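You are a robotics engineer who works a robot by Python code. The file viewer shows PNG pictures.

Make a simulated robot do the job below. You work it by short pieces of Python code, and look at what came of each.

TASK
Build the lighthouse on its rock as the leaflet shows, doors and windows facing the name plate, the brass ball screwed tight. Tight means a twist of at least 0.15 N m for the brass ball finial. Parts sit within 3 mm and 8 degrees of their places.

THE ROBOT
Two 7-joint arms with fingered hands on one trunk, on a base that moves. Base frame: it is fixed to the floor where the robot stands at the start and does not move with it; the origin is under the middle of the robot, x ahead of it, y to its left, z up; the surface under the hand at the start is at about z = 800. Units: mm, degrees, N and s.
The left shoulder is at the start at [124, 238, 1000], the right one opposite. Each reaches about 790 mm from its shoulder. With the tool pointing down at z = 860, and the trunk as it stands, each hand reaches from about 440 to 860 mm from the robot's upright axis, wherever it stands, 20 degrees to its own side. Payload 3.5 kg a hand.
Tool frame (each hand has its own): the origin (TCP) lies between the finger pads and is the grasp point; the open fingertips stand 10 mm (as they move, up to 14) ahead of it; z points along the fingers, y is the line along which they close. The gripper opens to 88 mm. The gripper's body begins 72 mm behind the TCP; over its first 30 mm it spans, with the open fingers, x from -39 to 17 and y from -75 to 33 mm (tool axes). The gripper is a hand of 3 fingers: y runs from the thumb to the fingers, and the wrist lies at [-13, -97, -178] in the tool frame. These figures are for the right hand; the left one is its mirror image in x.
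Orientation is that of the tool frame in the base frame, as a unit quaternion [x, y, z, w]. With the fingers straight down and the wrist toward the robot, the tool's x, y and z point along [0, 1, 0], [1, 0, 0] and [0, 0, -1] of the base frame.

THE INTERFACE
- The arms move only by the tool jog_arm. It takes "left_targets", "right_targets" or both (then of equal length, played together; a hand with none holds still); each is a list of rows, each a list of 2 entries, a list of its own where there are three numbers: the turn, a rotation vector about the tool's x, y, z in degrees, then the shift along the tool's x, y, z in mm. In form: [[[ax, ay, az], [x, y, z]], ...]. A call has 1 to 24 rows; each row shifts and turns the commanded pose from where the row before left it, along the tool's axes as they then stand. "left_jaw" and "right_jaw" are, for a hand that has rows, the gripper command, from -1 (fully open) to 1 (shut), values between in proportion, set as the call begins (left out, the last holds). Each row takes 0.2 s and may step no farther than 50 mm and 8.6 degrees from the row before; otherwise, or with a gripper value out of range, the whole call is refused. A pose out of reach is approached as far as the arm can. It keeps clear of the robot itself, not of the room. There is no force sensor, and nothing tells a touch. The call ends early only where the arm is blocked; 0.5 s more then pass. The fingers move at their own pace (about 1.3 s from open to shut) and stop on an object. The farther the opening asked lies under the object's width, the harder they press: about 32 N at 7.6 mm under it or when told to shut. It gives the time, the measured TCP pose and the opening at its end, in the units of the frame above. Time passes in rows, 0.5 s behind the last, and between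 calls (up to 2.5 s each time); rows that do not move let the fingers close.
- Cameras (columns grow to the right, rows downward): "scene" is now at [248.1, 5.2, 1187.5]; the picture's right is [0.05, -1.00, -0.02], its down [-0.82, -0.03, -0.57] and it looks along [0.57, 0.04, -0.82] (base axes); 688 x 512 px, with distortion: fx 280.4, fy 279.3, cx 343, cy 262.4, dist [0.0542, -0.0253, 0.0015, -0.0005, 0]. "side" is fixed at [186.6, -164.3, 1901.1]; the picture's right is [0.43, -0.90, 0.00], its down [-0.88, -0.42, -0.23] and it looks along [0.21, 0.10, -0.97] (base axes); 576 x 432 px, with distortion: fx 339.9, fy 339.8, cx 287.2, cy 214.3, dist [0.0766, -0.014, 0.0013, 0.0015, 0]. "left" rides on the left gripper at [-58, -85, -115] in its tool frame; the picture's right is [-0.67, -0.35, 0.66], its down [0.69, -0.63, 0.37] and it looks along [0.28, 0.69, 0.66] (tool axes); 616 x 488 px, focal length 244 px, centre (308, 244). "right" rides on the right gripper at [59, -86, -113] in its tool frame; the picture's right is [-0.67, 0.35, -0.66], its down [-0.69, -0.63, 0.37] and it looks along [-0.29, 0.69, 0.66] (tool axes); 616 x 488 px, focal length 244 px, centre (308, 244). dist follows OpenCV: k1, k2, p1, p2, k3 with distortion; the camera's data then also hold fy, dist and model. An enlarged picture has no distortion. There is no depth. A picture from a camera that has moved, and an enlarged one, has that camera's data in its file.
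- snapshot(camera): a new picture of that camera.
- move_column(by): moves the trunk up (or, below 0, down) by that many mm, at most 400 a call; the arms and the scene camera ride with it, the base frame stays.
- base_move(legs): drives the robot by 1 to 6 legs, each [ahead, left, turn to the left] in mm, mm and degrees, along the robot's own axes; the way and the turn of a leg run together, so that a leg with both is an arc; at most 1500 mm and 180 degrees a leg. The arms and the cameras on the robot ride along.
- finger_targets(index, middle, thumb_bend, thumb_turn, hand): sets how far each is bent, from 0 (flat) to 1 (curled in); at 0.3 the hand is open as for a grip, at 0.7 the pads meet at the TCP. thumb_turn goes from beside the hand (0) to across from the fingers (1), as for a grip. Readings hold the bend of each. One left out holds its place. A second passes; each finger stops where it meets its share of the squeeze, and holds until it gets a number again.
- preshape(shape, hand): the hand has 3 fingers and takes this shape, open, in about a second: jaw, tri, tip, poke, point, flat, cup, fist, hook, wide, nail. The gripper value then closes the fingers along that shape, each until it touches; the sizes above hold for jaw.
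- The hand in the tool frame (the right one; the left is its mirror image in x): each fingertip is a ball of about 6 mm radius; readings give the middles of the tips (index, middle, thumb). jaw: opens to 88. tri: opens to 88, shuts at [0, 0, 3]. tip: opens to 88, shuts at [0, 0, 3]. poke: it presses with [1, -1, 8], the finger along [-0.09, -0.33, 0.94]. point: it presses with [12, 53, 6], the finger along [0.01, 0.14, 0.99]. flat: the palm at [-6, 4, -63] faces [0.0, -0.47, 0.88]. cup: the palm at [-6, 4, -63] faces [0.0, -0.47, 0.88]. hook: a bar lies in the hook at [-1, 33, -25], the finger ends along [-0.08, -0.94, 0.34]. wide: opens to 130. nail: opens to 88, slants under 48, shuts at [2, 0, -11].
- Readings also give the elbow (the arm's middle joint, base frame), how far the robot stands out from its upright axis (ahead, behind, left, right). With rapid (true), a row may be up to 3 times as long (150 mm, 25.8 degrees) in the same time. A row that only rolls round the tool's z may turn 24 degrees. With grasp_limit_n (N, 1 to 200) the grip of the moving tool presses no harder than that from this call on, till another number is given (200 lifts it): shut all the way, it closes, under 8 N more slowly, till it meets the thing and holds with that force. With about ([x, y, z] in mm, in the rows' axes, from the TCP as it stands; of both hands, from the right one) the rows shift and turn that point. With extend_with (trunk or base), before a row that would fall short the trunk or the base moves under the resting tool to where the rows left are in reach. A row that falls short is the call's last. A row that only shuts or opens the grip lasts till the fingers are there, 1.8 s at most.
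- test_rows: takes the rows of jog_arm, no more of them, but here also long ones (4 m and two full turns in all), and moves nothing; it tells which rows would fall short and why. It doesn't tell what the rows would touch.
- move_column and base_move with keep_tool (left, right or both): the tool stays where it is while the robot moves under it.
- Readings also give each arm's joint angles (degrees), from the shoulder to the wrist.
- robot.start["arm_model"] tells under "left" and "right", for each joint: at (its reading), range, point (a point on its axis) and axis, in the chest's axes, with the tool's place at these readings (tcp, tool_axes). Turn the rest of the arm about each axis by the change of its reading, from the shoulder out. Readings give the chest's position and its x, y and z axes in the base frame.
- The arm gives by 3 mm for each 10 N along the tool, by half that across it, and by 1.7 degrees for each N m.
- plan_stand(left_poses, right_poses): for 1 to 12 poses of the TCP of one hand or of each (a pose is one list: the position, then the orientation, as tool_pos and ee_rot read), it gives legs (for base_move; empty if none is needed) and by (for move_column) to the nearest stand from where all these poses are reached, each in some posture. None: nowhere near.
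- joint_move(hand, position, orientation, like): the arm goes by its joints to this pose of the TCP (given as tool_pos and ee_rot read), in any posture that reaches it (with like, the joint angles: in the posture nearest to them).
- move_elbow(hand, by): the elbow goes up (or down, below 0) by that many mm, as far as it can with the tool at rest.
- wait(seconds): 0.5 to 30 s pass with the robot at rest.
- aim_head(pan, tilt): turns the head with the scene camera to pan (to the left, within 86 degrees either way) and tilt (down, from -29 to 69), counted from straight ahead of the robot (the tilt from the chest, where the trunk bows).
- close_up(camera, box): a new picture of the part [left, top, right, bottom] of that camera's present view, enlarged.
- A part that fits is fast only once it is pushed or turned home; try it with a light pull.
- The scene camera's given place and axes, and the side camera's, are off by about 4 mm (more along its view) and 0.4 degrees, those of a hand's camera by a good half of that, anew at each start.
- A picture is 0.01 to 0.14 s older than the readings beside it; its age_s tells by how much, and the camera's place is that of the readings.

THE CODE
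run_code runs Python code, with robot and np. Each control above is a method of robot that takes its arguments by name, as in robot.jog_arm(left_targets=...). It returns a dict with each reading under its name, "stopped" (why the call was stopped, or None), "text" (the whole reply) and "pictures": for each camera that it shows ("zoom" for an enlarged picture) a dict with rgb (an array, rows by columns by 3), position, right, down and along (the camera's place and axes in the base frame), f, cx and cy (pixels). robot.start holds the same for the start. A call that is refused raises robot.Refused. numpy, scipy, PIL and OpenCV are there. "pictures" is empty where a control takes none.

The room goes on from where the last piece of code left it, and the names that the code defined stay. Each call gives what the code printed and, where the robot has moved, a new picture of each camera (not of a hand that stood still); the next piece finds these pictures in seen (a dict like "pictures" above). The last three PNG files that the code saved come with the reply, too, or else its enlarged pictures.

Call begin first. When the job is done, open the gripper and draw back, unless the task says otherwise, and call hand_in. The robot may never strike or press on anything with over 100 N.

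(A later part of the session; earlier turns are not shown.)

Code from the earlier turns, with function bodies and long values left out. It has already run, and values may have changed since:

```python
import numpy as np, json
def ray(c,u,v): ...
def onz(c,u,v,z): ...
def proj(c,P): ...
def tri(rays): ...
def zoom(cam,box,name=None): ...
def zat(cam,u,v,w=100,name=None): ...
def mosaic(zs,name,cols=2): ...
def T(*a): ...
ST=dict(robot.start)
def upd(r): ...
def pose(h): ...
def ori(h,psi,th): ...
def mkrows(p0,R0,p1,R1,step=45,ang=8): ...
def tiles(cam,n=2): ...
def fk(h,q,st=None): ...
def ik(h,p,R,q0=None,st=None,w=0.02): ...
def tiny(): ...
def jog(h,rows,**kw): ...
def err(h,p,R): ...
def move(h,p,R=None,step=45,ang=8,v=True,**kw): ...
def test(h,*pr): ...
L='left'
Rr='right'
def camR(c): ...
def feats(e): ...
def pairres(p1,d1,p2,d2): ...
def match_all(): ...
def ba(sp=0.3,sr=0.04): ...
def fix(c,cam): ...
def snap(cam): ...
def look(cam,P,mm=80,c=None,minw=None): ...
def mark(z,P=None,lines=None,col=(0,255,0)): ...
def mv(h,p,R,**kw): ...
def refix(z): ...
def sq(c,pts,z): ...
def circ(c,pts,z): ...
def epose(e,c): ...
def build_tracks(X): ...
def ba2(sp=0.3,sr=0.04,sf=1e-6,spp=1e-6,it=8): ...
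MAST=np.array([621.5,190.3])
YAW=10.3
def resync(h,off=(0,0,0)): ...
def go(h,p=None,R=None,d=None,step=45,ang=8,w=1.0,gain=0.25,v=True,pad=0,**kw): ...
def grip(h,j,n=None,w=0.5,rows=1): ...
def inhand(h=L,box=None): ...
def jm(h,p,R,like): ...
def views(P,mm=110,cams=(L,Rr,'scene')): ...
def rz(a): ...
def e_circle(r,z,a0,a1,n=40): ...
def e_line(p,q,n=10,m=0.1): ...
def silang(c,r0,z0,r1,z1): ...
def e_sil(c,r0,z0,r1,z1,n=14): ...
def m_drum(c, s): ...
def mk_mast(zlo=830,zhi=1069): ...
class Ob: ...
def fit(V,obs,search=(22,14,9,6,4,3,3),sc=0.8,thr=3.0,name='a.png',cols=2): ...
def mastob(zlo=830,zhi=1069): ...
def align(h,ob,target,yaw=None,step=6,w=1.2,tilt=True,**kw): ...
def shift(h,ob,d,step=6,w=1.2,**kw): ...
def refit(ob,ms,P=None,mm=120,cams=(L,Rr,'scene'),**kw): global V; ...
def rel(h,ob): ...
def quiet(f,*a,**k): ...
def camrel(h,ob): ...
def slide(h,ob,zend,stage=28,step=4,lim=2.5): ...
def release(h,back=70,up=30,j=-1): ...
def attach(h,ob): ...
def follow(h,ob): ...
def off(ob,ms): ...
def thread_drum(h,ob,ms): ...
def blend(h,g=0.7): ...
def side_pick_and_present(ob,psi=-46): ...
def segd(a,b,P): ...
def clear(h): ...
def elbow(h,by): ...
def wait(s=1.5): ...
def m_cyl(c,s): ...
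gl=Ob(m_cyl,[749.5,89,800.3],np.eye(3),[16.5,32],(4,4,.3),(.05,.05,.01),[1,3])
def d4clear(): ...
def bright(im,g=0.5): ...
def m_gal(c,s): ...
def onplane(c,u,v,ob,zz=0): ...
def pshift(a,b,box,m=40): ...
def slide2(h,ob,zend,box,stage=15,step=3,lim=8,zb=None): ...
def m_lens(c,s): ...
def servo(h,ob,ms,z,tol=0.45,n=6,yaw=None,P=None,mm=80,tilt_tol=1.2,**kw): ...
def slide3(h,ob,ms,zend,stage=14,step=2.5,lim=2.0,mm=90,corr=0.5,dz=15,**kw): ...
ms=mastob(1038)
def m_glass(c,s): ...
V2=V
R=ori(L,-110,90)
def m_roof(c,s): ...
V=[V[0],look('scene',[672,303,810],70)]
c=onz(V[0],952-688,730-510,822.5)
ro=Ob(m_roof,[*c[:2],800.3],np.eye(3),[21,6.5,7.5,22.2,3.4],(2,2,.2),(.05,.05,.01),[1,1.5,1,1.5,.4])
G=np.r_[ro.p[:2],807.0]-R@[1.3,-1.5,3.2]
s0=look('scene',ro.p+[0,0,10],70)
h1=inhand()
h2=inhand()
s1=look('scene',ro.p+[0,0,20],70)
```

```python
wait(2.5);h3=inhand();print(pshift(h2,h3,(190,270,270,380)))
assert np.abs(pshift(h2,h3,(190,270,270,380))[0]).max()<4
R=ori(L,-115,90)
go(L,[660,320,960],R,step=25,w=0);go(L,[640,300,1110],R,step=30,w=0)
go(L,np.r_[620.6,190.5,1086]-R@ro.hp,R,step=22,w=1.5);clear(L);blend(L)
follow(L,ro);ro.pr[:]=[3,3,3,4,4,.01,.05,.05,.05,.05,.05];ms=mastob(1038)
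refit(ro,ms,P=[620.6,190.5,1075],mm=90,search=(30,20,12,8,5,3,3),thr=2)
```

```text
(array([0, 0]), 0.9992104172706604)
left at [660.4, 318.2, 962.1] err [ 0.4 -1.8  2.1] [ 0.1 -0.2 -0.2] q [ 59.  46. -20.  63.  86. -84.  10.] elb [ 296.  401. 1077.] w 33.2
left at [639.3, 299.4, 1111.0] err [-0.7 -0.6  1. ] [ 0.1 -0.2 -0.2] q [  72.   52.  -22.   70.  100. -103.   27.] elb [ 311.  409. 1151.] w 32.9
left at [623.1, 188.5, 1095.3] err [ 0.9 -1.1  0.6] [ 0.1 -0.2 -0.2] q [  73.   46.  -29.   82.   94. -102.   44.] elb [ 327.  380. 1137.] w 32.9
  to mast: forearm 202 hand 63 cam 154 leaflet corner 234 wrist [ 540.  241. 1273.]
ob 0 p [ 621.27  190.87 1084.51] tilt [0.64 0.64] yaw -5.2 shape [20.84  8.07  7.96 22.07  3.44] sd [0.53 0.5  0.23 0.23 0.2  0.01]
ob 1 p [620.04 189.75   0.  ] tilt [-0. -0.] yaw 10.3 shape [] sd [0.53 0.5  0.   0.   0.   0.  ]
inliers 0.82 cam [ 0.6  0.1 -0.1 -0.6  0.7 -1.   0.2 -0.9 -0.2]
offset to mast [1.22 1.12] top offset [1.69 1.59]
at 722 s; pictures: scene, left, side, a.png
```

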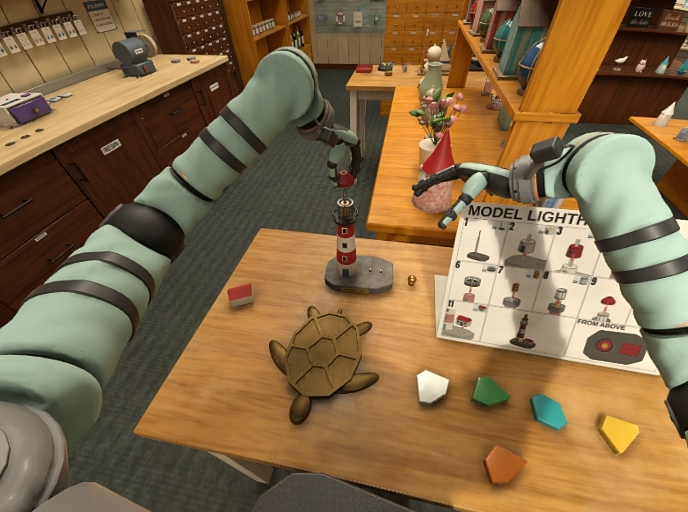

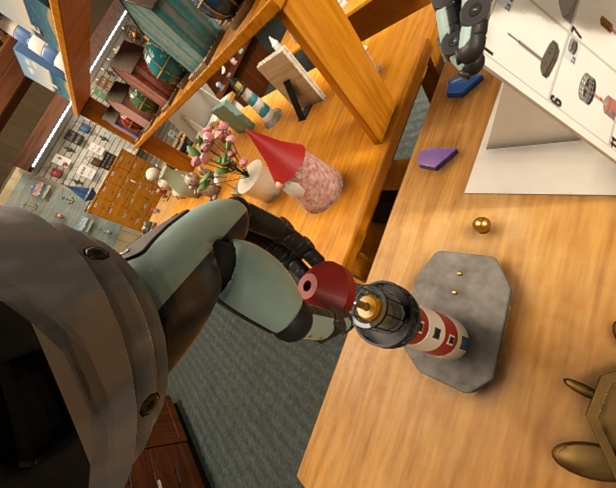

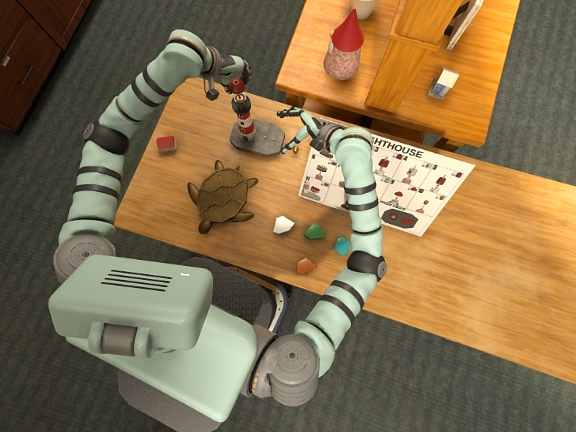

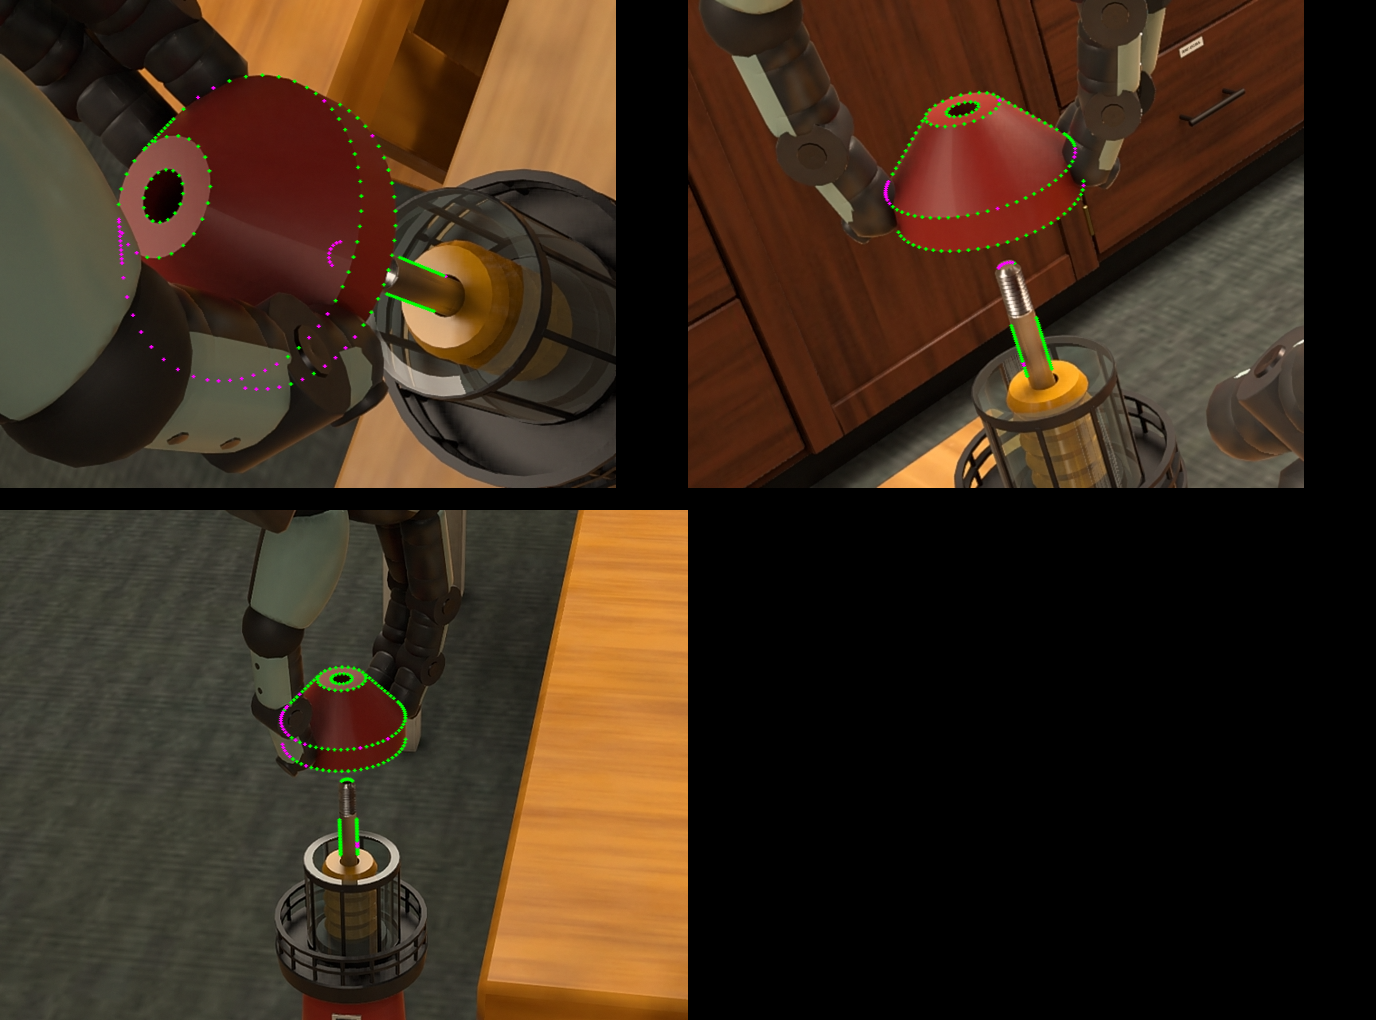

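```python
def mk_tower(zlo=1038,zhi=1069):
    rod=mk_mast(zlo,zhi)
    def m(c,s):
        E=rod(c,s) if zhi>zlo else []
        a,b=silang(c,27.55,0,27.55,1)
        E.append(e_circle(27.55,993.8,a-b,a+b,30));E+=e_sil(c,20.8,952,19.0,982,10)
        return E
    return m
ms=Ob(mk_tower(),[620.4,190.1,0],rz(YAW),(),(1.5,1.5,0.4),(1e-4,1e-4,1e-3))
ok=servo(L,ro,ms,1073,tol=0.45,mm=135,P=[620.6,190.5,1040])
assert off(ro,ms)[0]<0.7
shift(L,ro,[0,0,-11],step=1.5)
refit(ro,ms,P=[620.6,190.5,1035],mm=130,search=(14,9,6,3,3),thr=2)
```

```text
servo [-0.01  1.15] z 1072.9 tilt [ 0.51 -0.09]
servo [-0.15  0.07] z 1073.1 tilt [ 0.59 -0.13]
left at [622.0, 186.7, 1073.1] err [ 0.1 -0.3  0.3] [ 0.3  0.1 -0.2] q [  70.   46.  -30.   84.   91. -100.   44.] elb [ 323.  384. 1122.] w 32.8
ob 0 p [ 620.09  190.86 1062.41] tilt [-0.93 -0.16] yaw -5.2 shape [20.97  8.1   8.   22.13  3.41] sd [0.51 0.48 0.32 0.24 0.22 0.01]
ob 1 p [619.88 190.21   0.62] tilt [-0.  0.] yaw 10.3 shape [] sd [0.5  0.47 0.34 0.   0.   0.  ]
inliers 0.73 cam [ 1.4 -0.1 -0.3 -1.1  0.3 -0.5 -0.1 -0.3 -0.1]
offset to mast [0.21 0.65] top offset [-0.47  0.53]
at 728 s; pictures: scene, left, side, a.png
```

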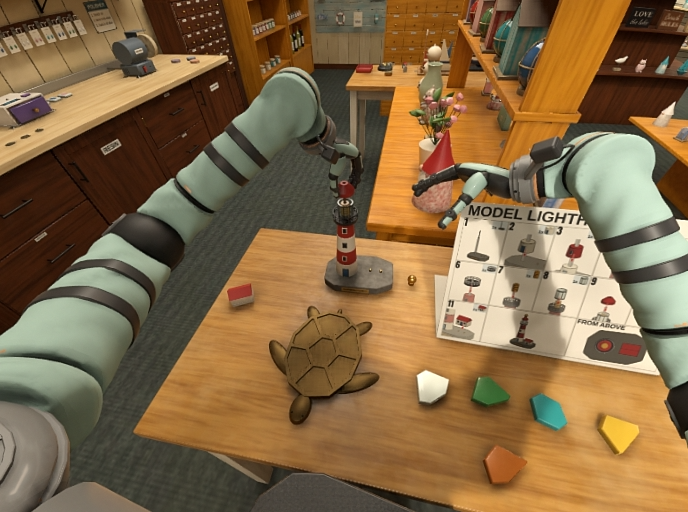

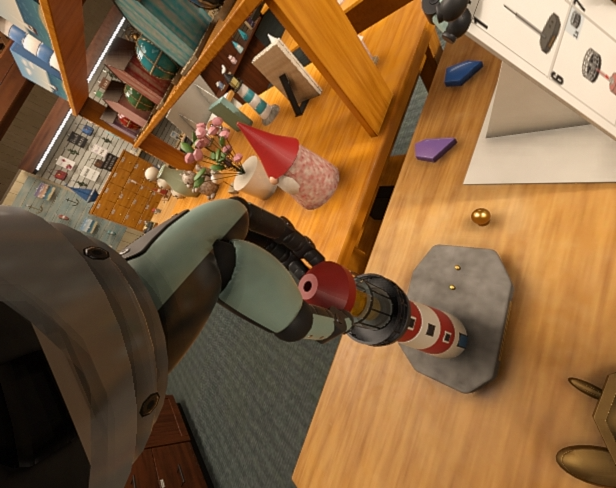

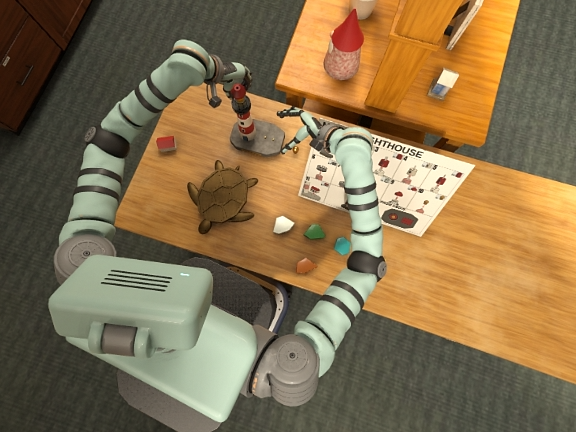

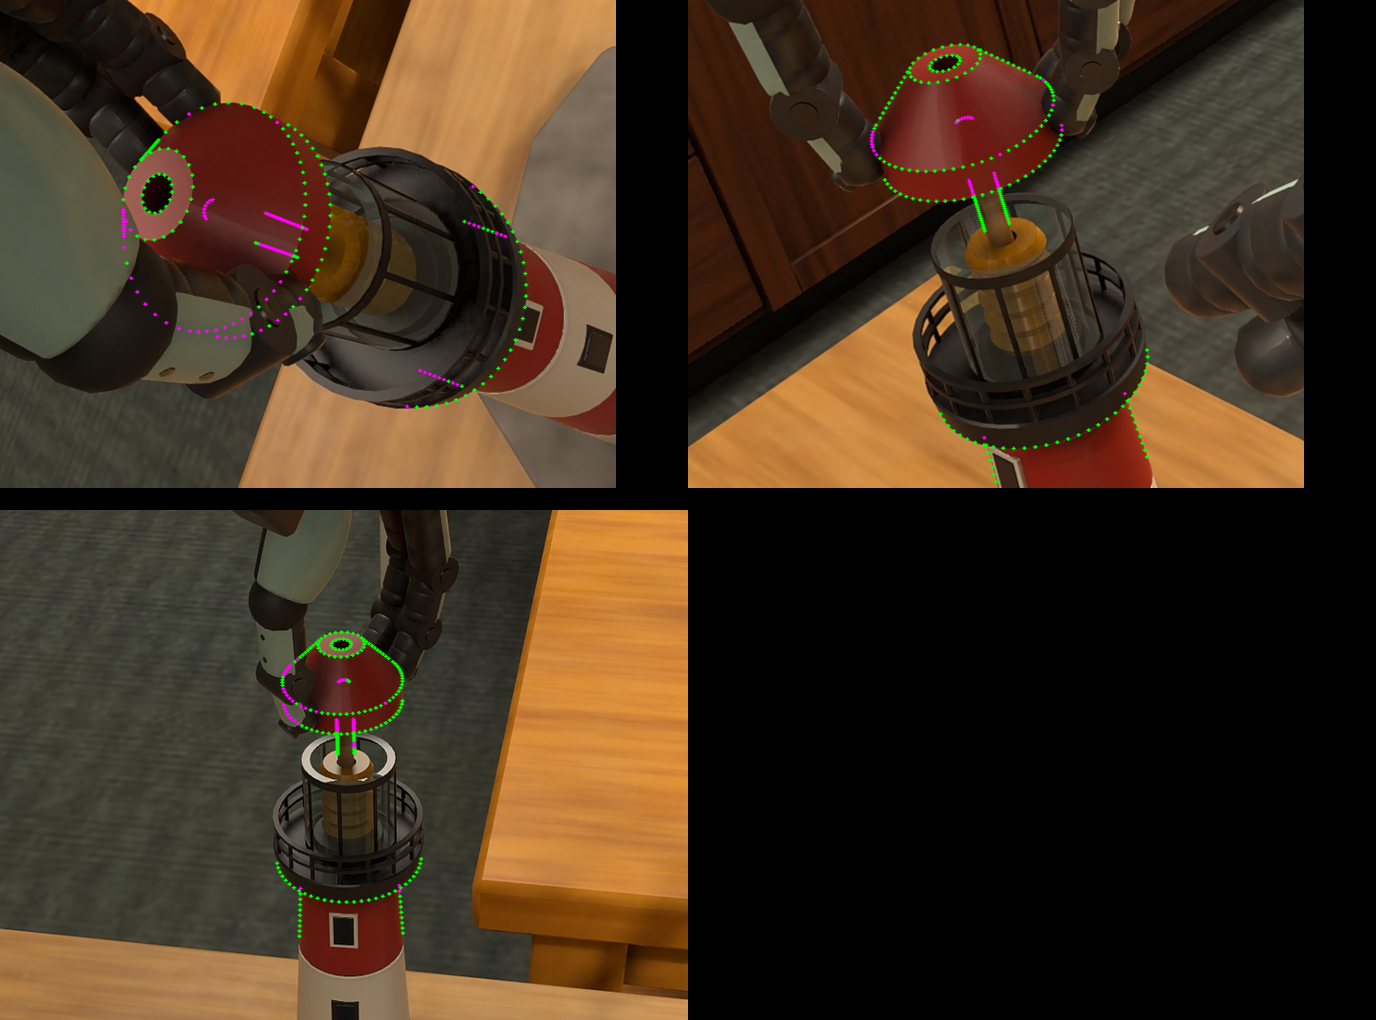

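```python
ok=slide3(L,ro,ms,1036.0,stage=9,step=2,mm=130,dz=-10)
assert ro.p[2]<1038.5
grip(L,-0.4,w=0.8)
go(L,d=[0,0,65],step=12,w=0)
go(L,[560,300,1100],ori(L,-105,65),step=30);blend(L)
refit(ro,ms,P=[620.6,190.5,1035],mm=110,search=(10,6,3,3),thr=2,name=None)
Vb=[look(Rr,[639,20,815],60)]
mosaic(V+Vb,'a.png')
```

```text
z 1053.5 want 1053.4 [0.22 0.62] tilt [-0.32  0.27] w 32.7
z 1043.6 want 1044.5 [-0.17 -0.01] tilt [-0.37  0.29] w 32.5
z 1038.5 want 1036.0 [ 0.04 -0.03] tilt [-0.3  -0.26] w 32.6
HELD UP
grip 62.9 [[-5.6, 35.8, 2.3], [9.2, 36.7, 4.0], [0.1, -37.9, 3.1]] [622.2, 186.1, 1047.5]
left at [622.2, 187.3, 1109.8] err [ 0.3  1.  -2.4] [ 0.2  0.2 -0.2] q [  75.   46.  -29.   82.   95. -105.   46.] elb [ 332.  376. 1144.] w 63.3
left at [561.1, 300.5, 1100.6] err [1.1 0.5 0.6] [-0.  -0.  -0.1] q [ 54.  62. -11.  87. 116. -98.  48.] elb [ 247.  468. 1113.] w 63.3
ob 0 p [ 620.42  190.16 1038.85] tilt [-0.16 -0.11] yaw -5.2 shape [21.    8.13  8.02 22.15  3.45] sd [0.48 0.46 0.32 0.17 0.18 0.01]
ob 1 p [620.1  189.59   0.84] tilt [-0.  0.] yaw 10.3 shape [] sd [0.48 0.45 0.32 0.   0.   0.  ]
inliers 0.76 cam [-0.5  0.8 -0.6  0.4  0.3 -0.8  0.  -1.   0.1]
offset to mast [0.32 0.57] top offset [0.2  0.49]
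at 741 s; pictures: scene, left, side, a.png
```

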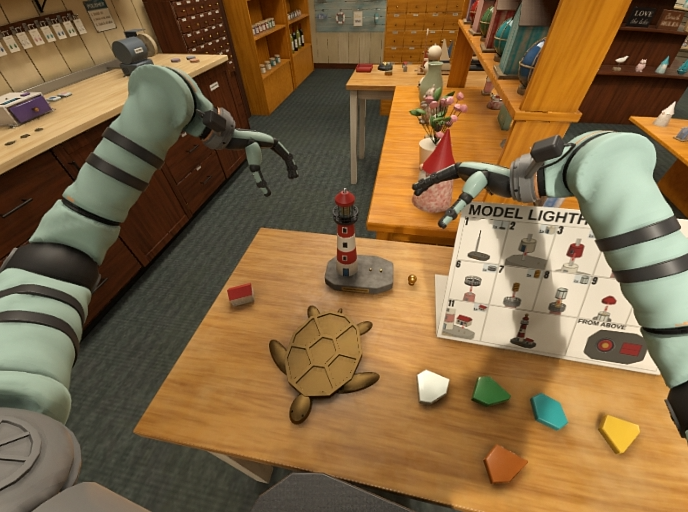

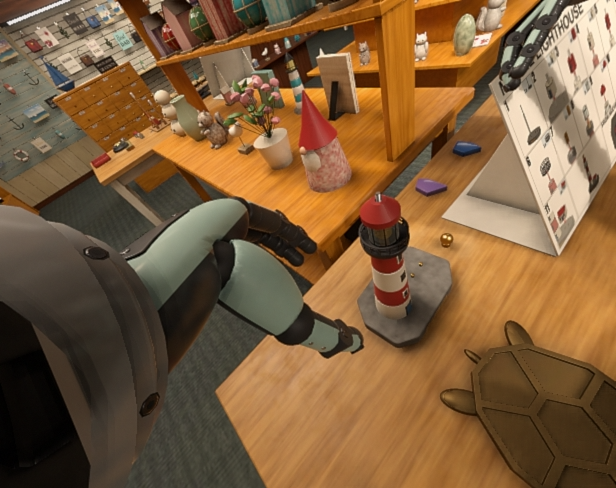

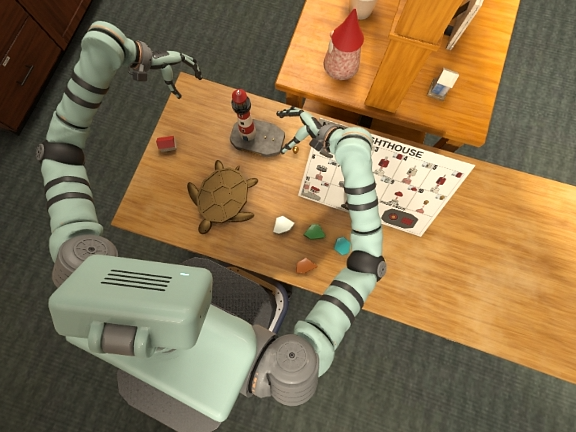

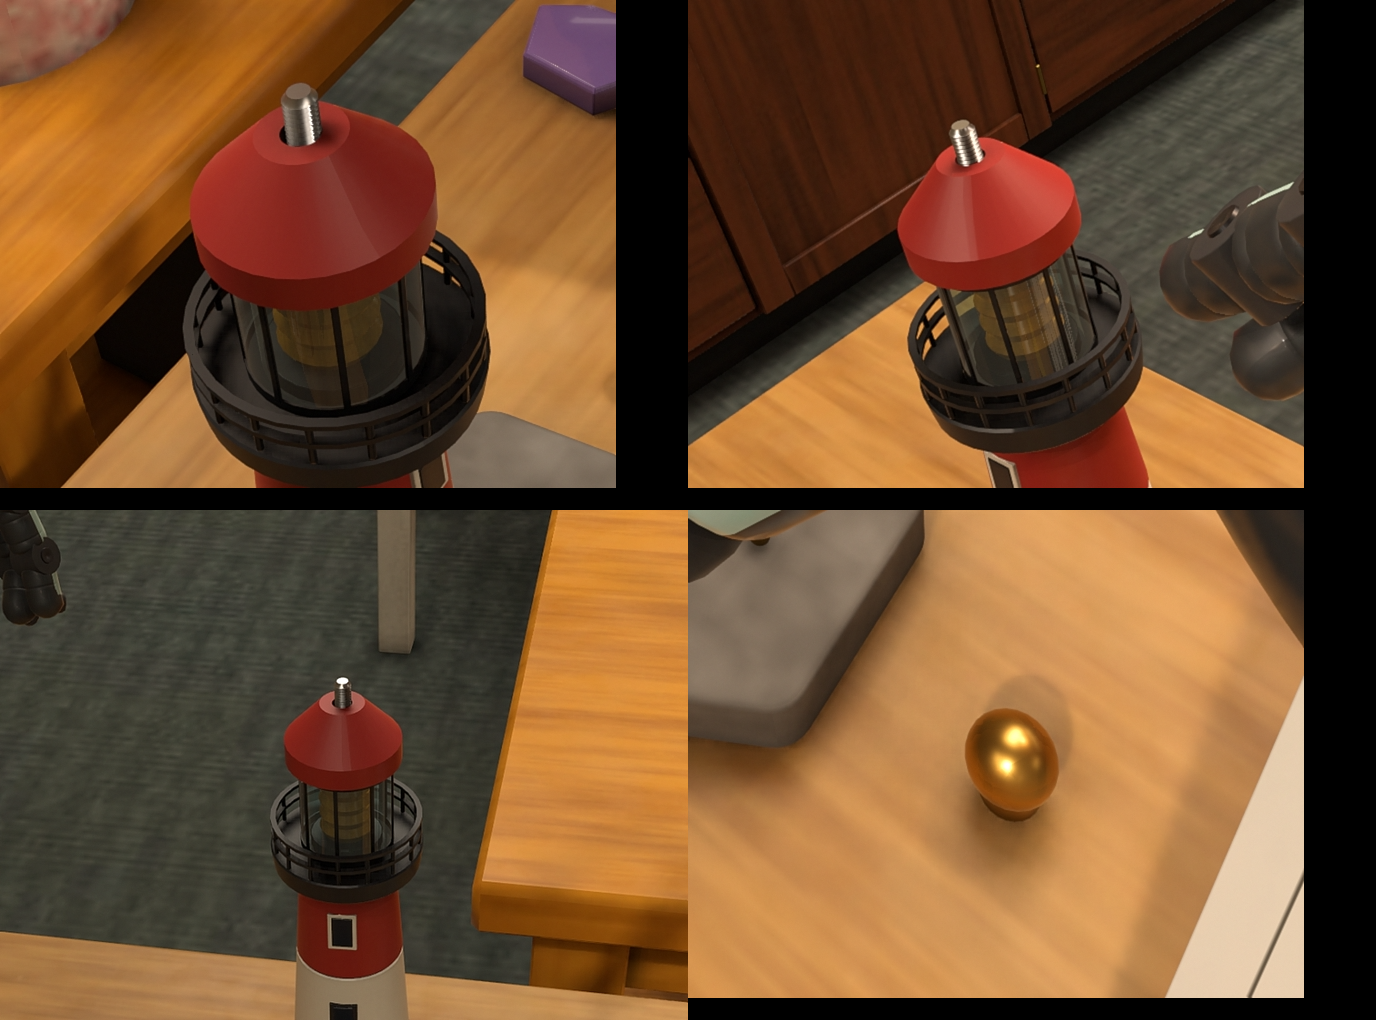

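```python
go(L,[540,320,1000],ori(L,-75,40),step=30,w=0)
go(L,[545,310,940],ori(L,-70,22),step=25,w=1.5);clear(L)
z=look(L,[620.4,190.2,1030],95);print(z['position'])
z2=look(L,[620.4,190.2,930],260)
lines=[np.array([[620.4+r_*np.cos(t),190.2+r_*np.sin(t),h_] for t in np.linspace(0,6.3,60)]) for r_,h_ in[]]
mosaic([bright(z['rgb'],.65),z2],'a.png')
```

```text
left at [539.4, 321.5, 998.6] err [-0.6  1.5 -1.4] [ 0.2  0.2 -0. ] q [ 19.  54.   5. 104.  92. -67.  64.] elb [ 136.  478. 1003.] w 63.3
left at [545.4, 310.1, 940.8] err [0.4 0.1 0.8] [-0.1  0.3  0.2] q [ 13.  38.   9.  98.  93. -53.  49.] elb [111. 427. 939.] w 63.3
  to mast: forearm 334 hand 201 cam 251 leaflet corner 384 wrist [396. 436. 996.]
[ 428.38  363.93 1039.03]
at 746 s; pictures: scene, left, side, a.png
```

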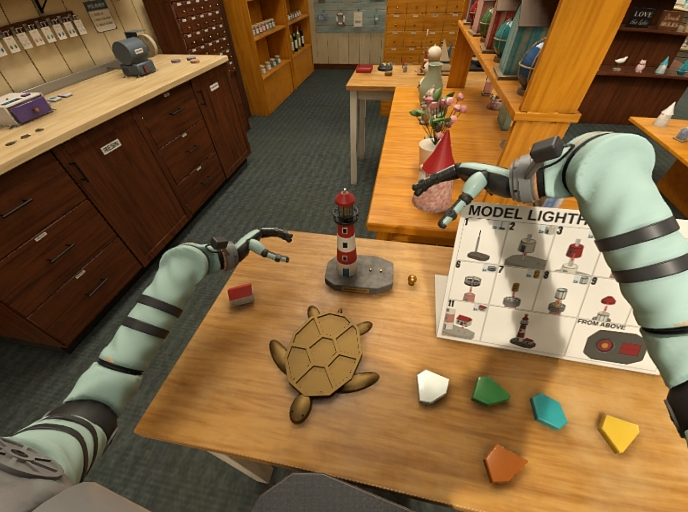

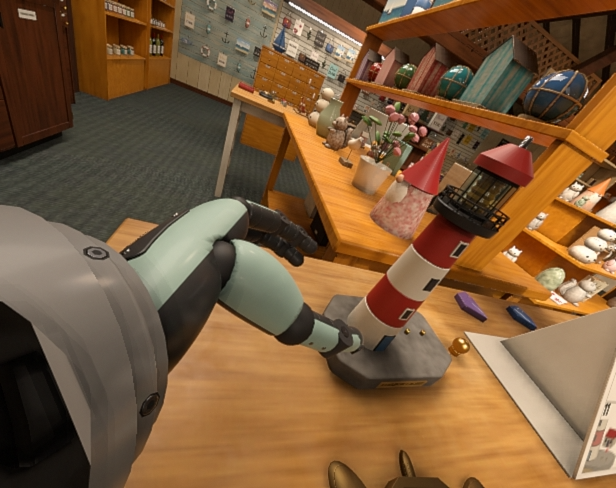

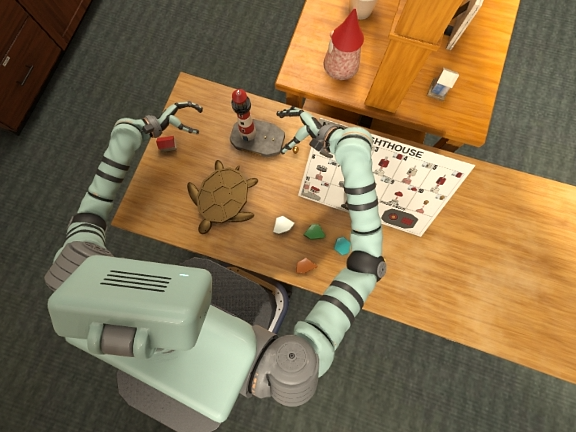

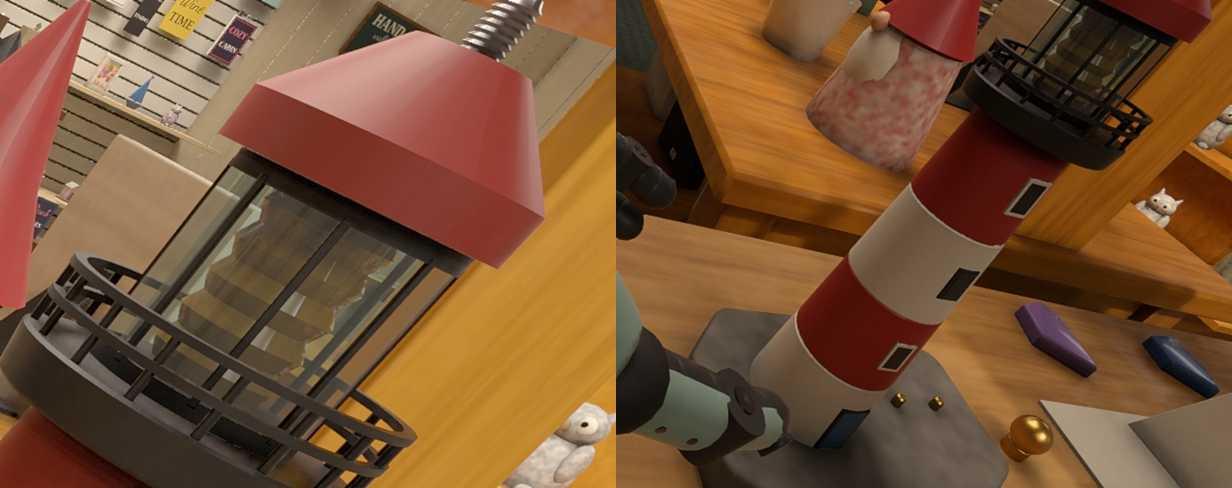

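```python
z=look(L,[620.4,190.2,1005],60);zr=look(Rr,[620.4,190.2,1005],55)
def hcyl(c,u,v,r,cen=(620.4,190.2)):
    p,d=ray(c,u,v);q=p[:2]-cen;a=d[:2]@d[:2];b=2*q@d[:2];cc=q@q-r*r;t=(-b-np.sqrt(max(b*b-4*a*cc,0)))/(2*a);return (p+t*d)[2]
mosaic([bright(z['rgb'],.5),bright(zr['rgb'],.5)],'a.png')
```

```text
at 746 s; pictures: a.png
```

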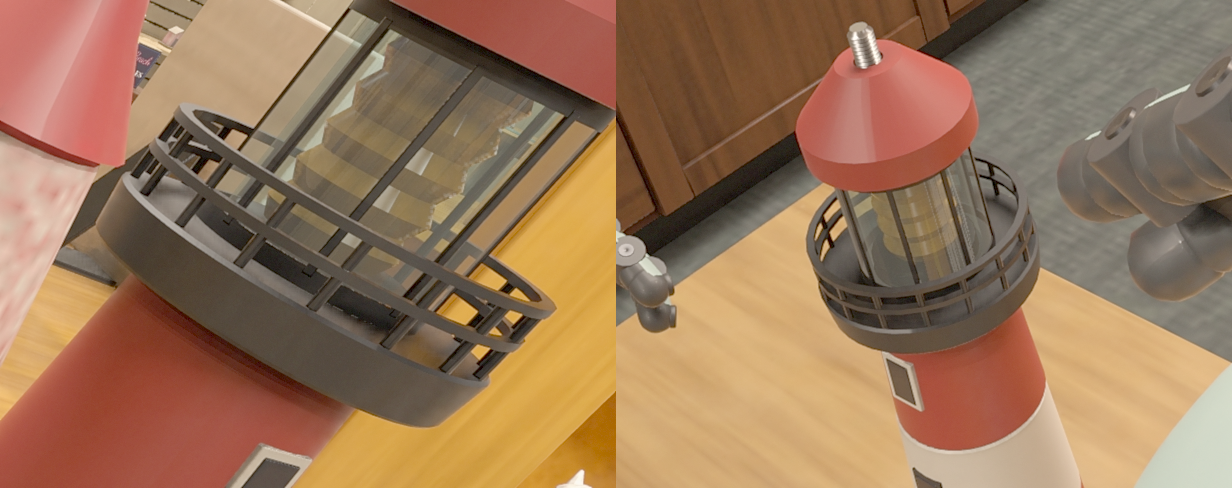

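```python
print('deck bottom',hcyl(z,250,350,27.5),'deck top',hcyl(z,284,300,27.5),'ring bottom',hcyl(z,290,280,17.6),hcyl(z,345,314,17.6),'ring top',hcyl(z,295,262,17.6),'glass top',hcyl(z,492,55,17.6),'roof bottom',hcyl(z,492,52,21))
go(Rr,[480,-130,1180],ori(Rr,105,55),step=30,w=0)
go(L,[480,300,1000],ori(L,-85,55),step=30,w=0,left_jaw=0.0)
R=ori(L,-110,90)
go(L,[480,130,960],R,step=30,w=0);clear(L)
test(L,([560,30,920],R),([639,20,880],R),([639,20,820],R))
for psi in(-90,-100,-110,-120):
    q,e=ik(L,np.array([639,20,820.]),ori(L,psi,90));pts=fk(L,q)[2];print(psi,q.round(),pts[3].round(),pts[5].round(),min(segd(pts[3],pts[5],np.r_[MAST,zz]) for zz in range(830,1070,10)))
tiny()
```

```text
deck bottom 993.5113992682371 deck top 1001.2953744637202 ring bottom 1002.3506843185511 1001.7415395847715 ring top 1004.7014127102087 glass top 1037.4607477254422 roof bottom 1037.774595493188
right at [479.4, -130.9, 1177.2] err [-0.6 -0.9 -2.8] [0.2 0.2 0.2] q [ 64.  60. -19. 112. 116. -94.  84.] elb [ 277. -450. 1147.] w 83.3
left at [477.4, 299.1, 998.9] err [-2.6 -0.9 -1.1] [-0.3  0.2  0. ] q [ 16.  62.   4. 116.  95. -75.  66.] elb [ 118.  503. 1036.] w 44.2
left at [479.3, 131.4, 957.1] err [-0.7  1.4 -2.9] [-0.1  0.1  0. ] q [  49.   48.  -37.  122.   76. -103.   76.] elb [ 263.  416. 1040.] w 44.2
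  to mast: forearm 233 hand 169 cam 256 leaflet corner 261 wrist [ 393.  177. 1135.]
every row is in reach
left fingertips at the last pose, as now bent (base frame): [[663.0, 5.0, 818.0], [668.0, 18.0, 818.0], [611.0, 29.0, 818.0]]
-90 [ 67.  13. -54.  53.  46. -73.  75.] [ 329.  222. 1036.] [542.  33. 998.] 170.5873713091159
-100 [ 66.  15. -53.  54.  49. -67.  62.] [ 329.  234. 1034.] [546.  49. 998.] 156.49610546673634
-110 [ 65.  16. -51.  54.  54. -62.  46.] [ 328.  241. 1033.] [552.  65. 998.] 141.26181785426633
-120 [ 65.  16. -48.  52.  61. -59.  28.] [ 328.  243. 1033.] [561.  79. 998.] 125.29450901333753
at 752 s; pictures: scene, right, left, side, t.png
```

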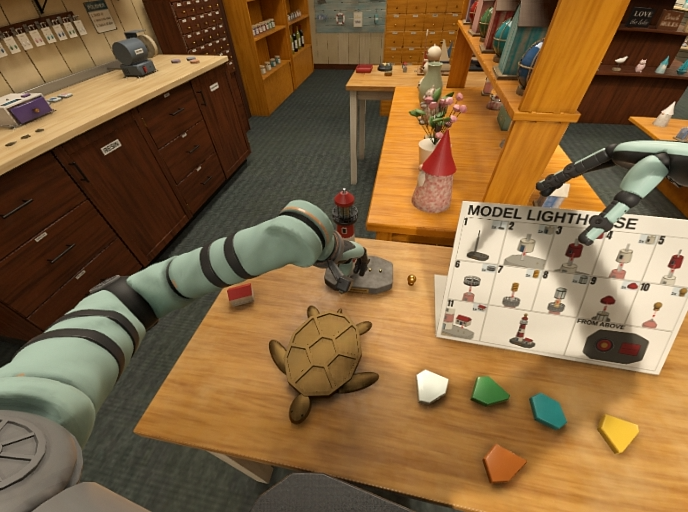

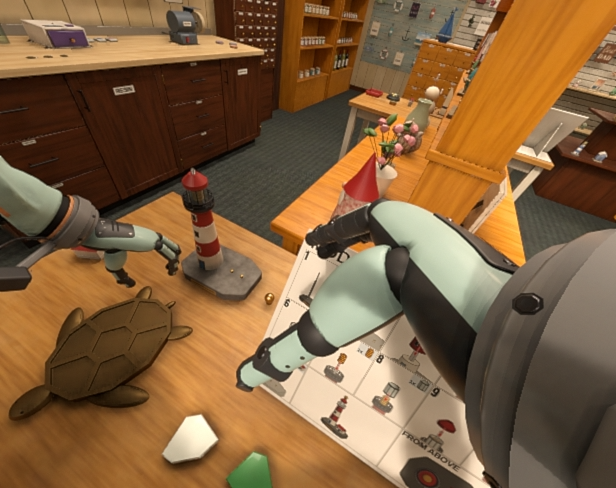

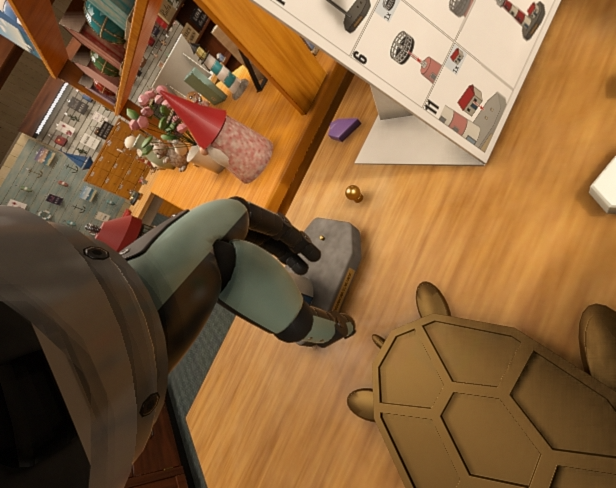

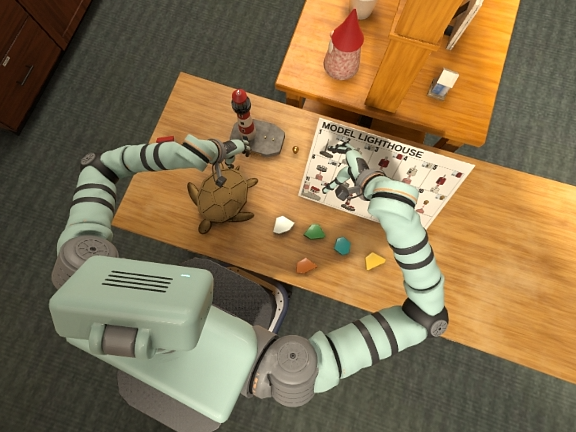

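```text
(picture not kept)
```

```python
R=ori(L,-118,90)
go(L,[565,45,920],R,step=25,w=0);clear(L)
go(L,[639,21,872],R,step=20);clear(L);blend(L)
def m_ball(c,s):
    r,hc,rn,hn=s;C=np.array([0,0,hc]);d=c-C;D=np.linalg.norm(d);d=d/D;u=np.cross(d,[0,0,1]);u/=np.linalg.norm(u);v=np.cross(u,d)
    a=np.linspace(np.radians(-50),np.radians(230),44);rr=r*np.sqrt(1-r*r/D/D)
    P=C+d*r*r/D+rr*(np.cos(a)[:,None]*u+np.sin(a)[:,None]*v);Tn=-np.sin(a)[:,None]*u+np.cos(a)[:,None]*v
    a0,b=silang(c,rn,0,rn,hn);return [(P,Tn),e_circle(rn,0.1,a0-b,a0+b,24)]+e_sil(c,rn,0.5,rn,hn,6)
ba_=Ob(m_ball,[639.5,19,800.3],np.eye(3),[11.8,19.5,7.8,4],(4,4,.3),(.05,.05,.01),[1,2,1,.001])
V=views(ba_.p+[0,0,15],50,(L,Rr,'scene'));fit(V,[ba_],search=(30,20,12,8,5,3,3),thr=2)
```

```text
left at [563.6, 46.4, 917.0] err [-1.4  1.4 -3. ] [ 0.2 -0.1 -0.2] q [ 58.  30. -43.  93.  66. -89.  56.] elb [ 311.  322. 1029.] w 44.2
  to mast: forearm 163 hand 153 cam 223 leaflet corner 174 wrist [ 484.  103. 1095.]
left at [640.0, 21.4, 868.3] err [ 1.   0.4 -3.7] [ 0.2 -0.1  0. ] q [ 65.  19. -44.  62.  61. -70.  37.] elb [ 331.  257. 1041.] w 44.2
  to mast: forearm 127 hand 128 cam 199 leaflet corner 136 wrist [ 560.   78. 1046.]
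ob 0 p [640.23  18.16 800.39] tilt [-0. -0.] yaw -0.0 shape [11.27 17.85  7.94  4.  ] sd [0.57 0.47 0.29 0.05 0.05 0.01]
inliers 0.97 cam [ 0.6  1.2 -0.3 -0.5 -0.8 -0.3 -0.1 -0.4 -0.1]
at 757 s; pictures: scene, left, side, a.png
```

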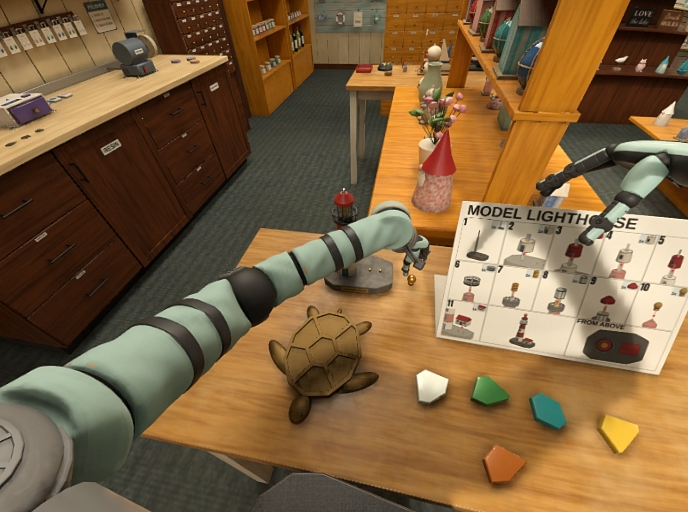

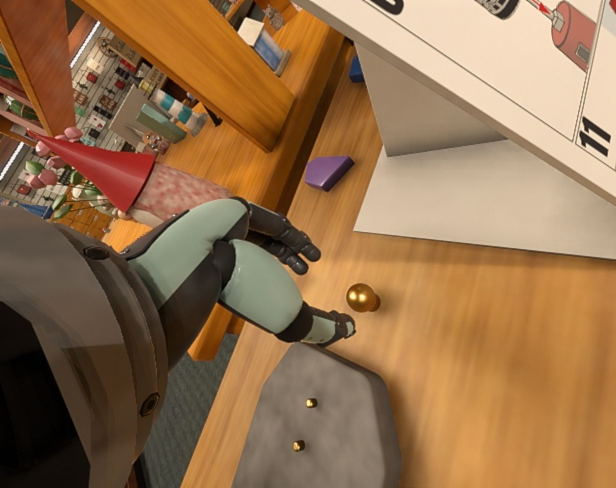

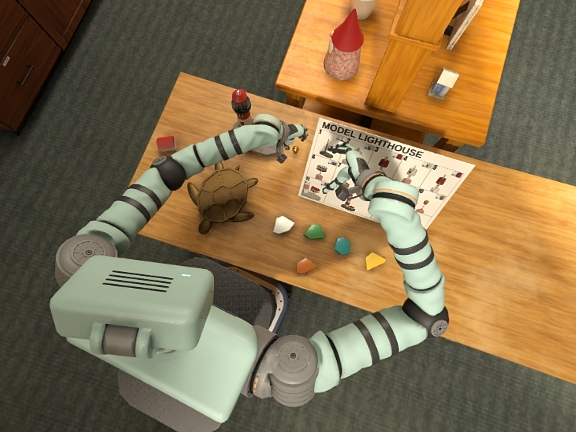

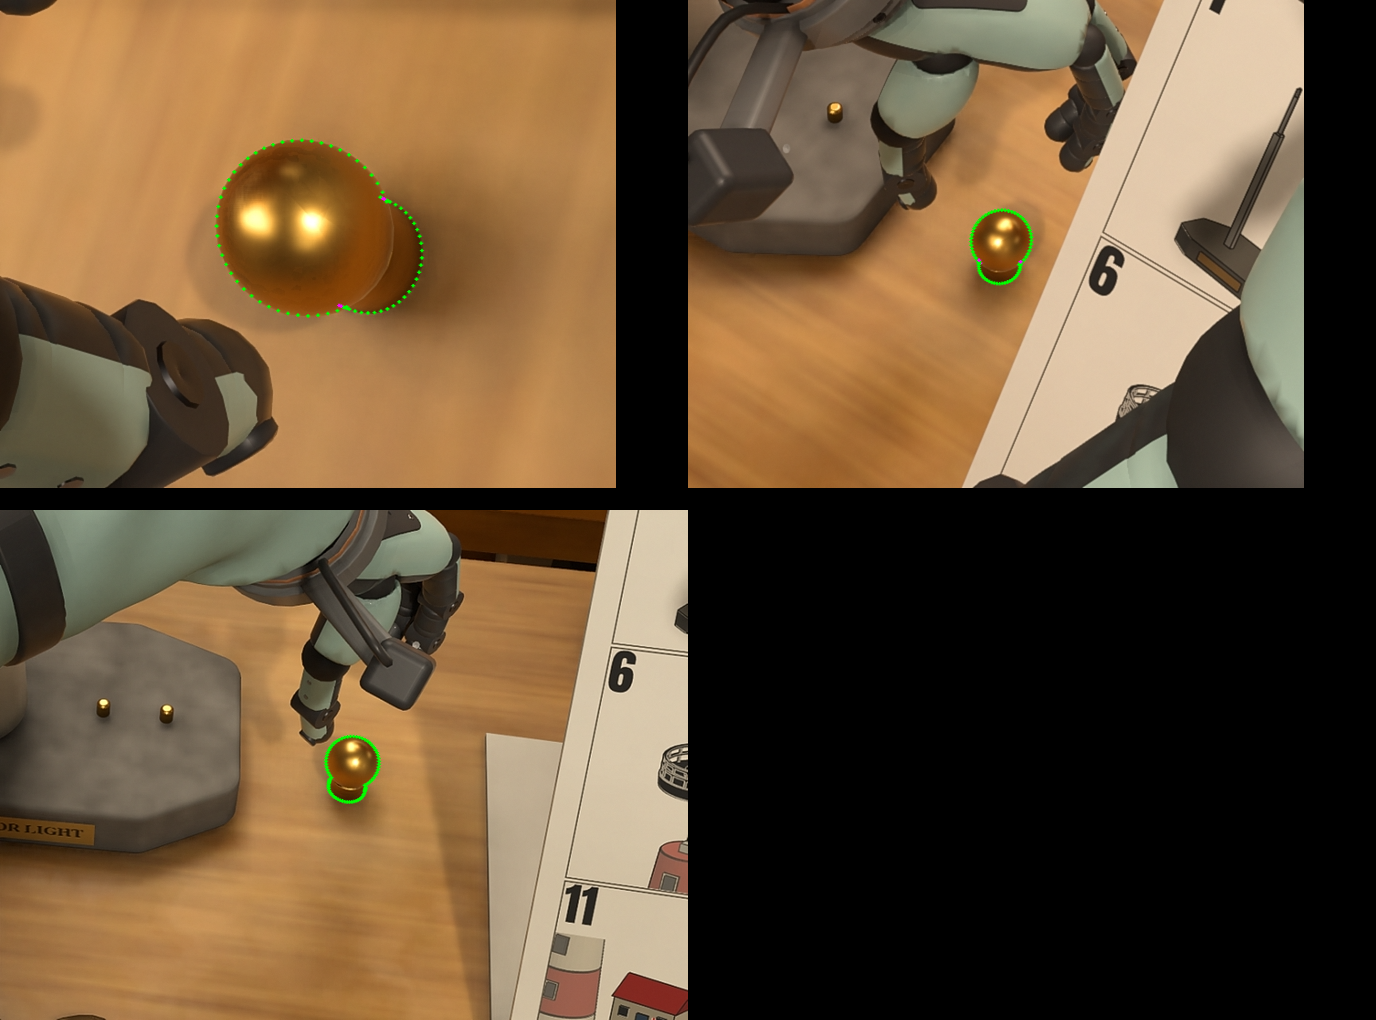

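```python
G=np.r_[ba_.p[:2]-[0.3,0.6],818.0]-R@[1.5,-1.0,3]
go(L,G+[0,0,22],R,step=12,w=0.8,left_jaw=0.1);blend(L);print(ST['left_fingertips'])
go(L,G,step=5)
h0=inhand()
grip(L,1,10,w=1.5);attach(L,ba_);h1=inhand()
go(L,d=[0,0,12],step=3);h2=inhand();s1=look(Rr,ba_.p+[0,0,20],60);print(ST['left_fingertips'])
mosaic([h0,h1,h2,s1],'a.png')
```

```text
left at [639.1, 16.0, 844.2] err [-1.   0.2  1.2] [0.2 0.4 0. ] q [ 64.  17. -45.  58.  59. -66.  35.] elb [ 333.  245. 1032.] w 39.1
[[-4.9, 26.2, 3.7], [9.1, 26.8, 4.0], [0.4, -26.9, 2.9]]
left at [639.1, 14.4, 822.2] err [-1.  -1.4  1.2] [-0.1  0.1  0. ] q [ 64.  15. -46.  54.  57. -62.  32.] elb [ 324.  242. 1023.] w 39.1
grip 16.0 [[-4.7, 11.4, 2.0], [10.5, 12.8, 3.3], [0.2, -17.3, 1.6]] [639.1, 14.4, 822.1]
left at [638.2, 15.7, 834.0] err [-1.7  0.3  0.7] [-0.1  0.1  0. ] q [ 64.  16. -45.  56.  58. -64.  34.] elb [ 326.  246. 1028.] w 16.4
[[-5.6, 10.0, 2.6], [10.5, 12.8, 3.3], [0.0, -16.1, 1.5]]
at 767 s; pictures: scene, left, side, a.png
```

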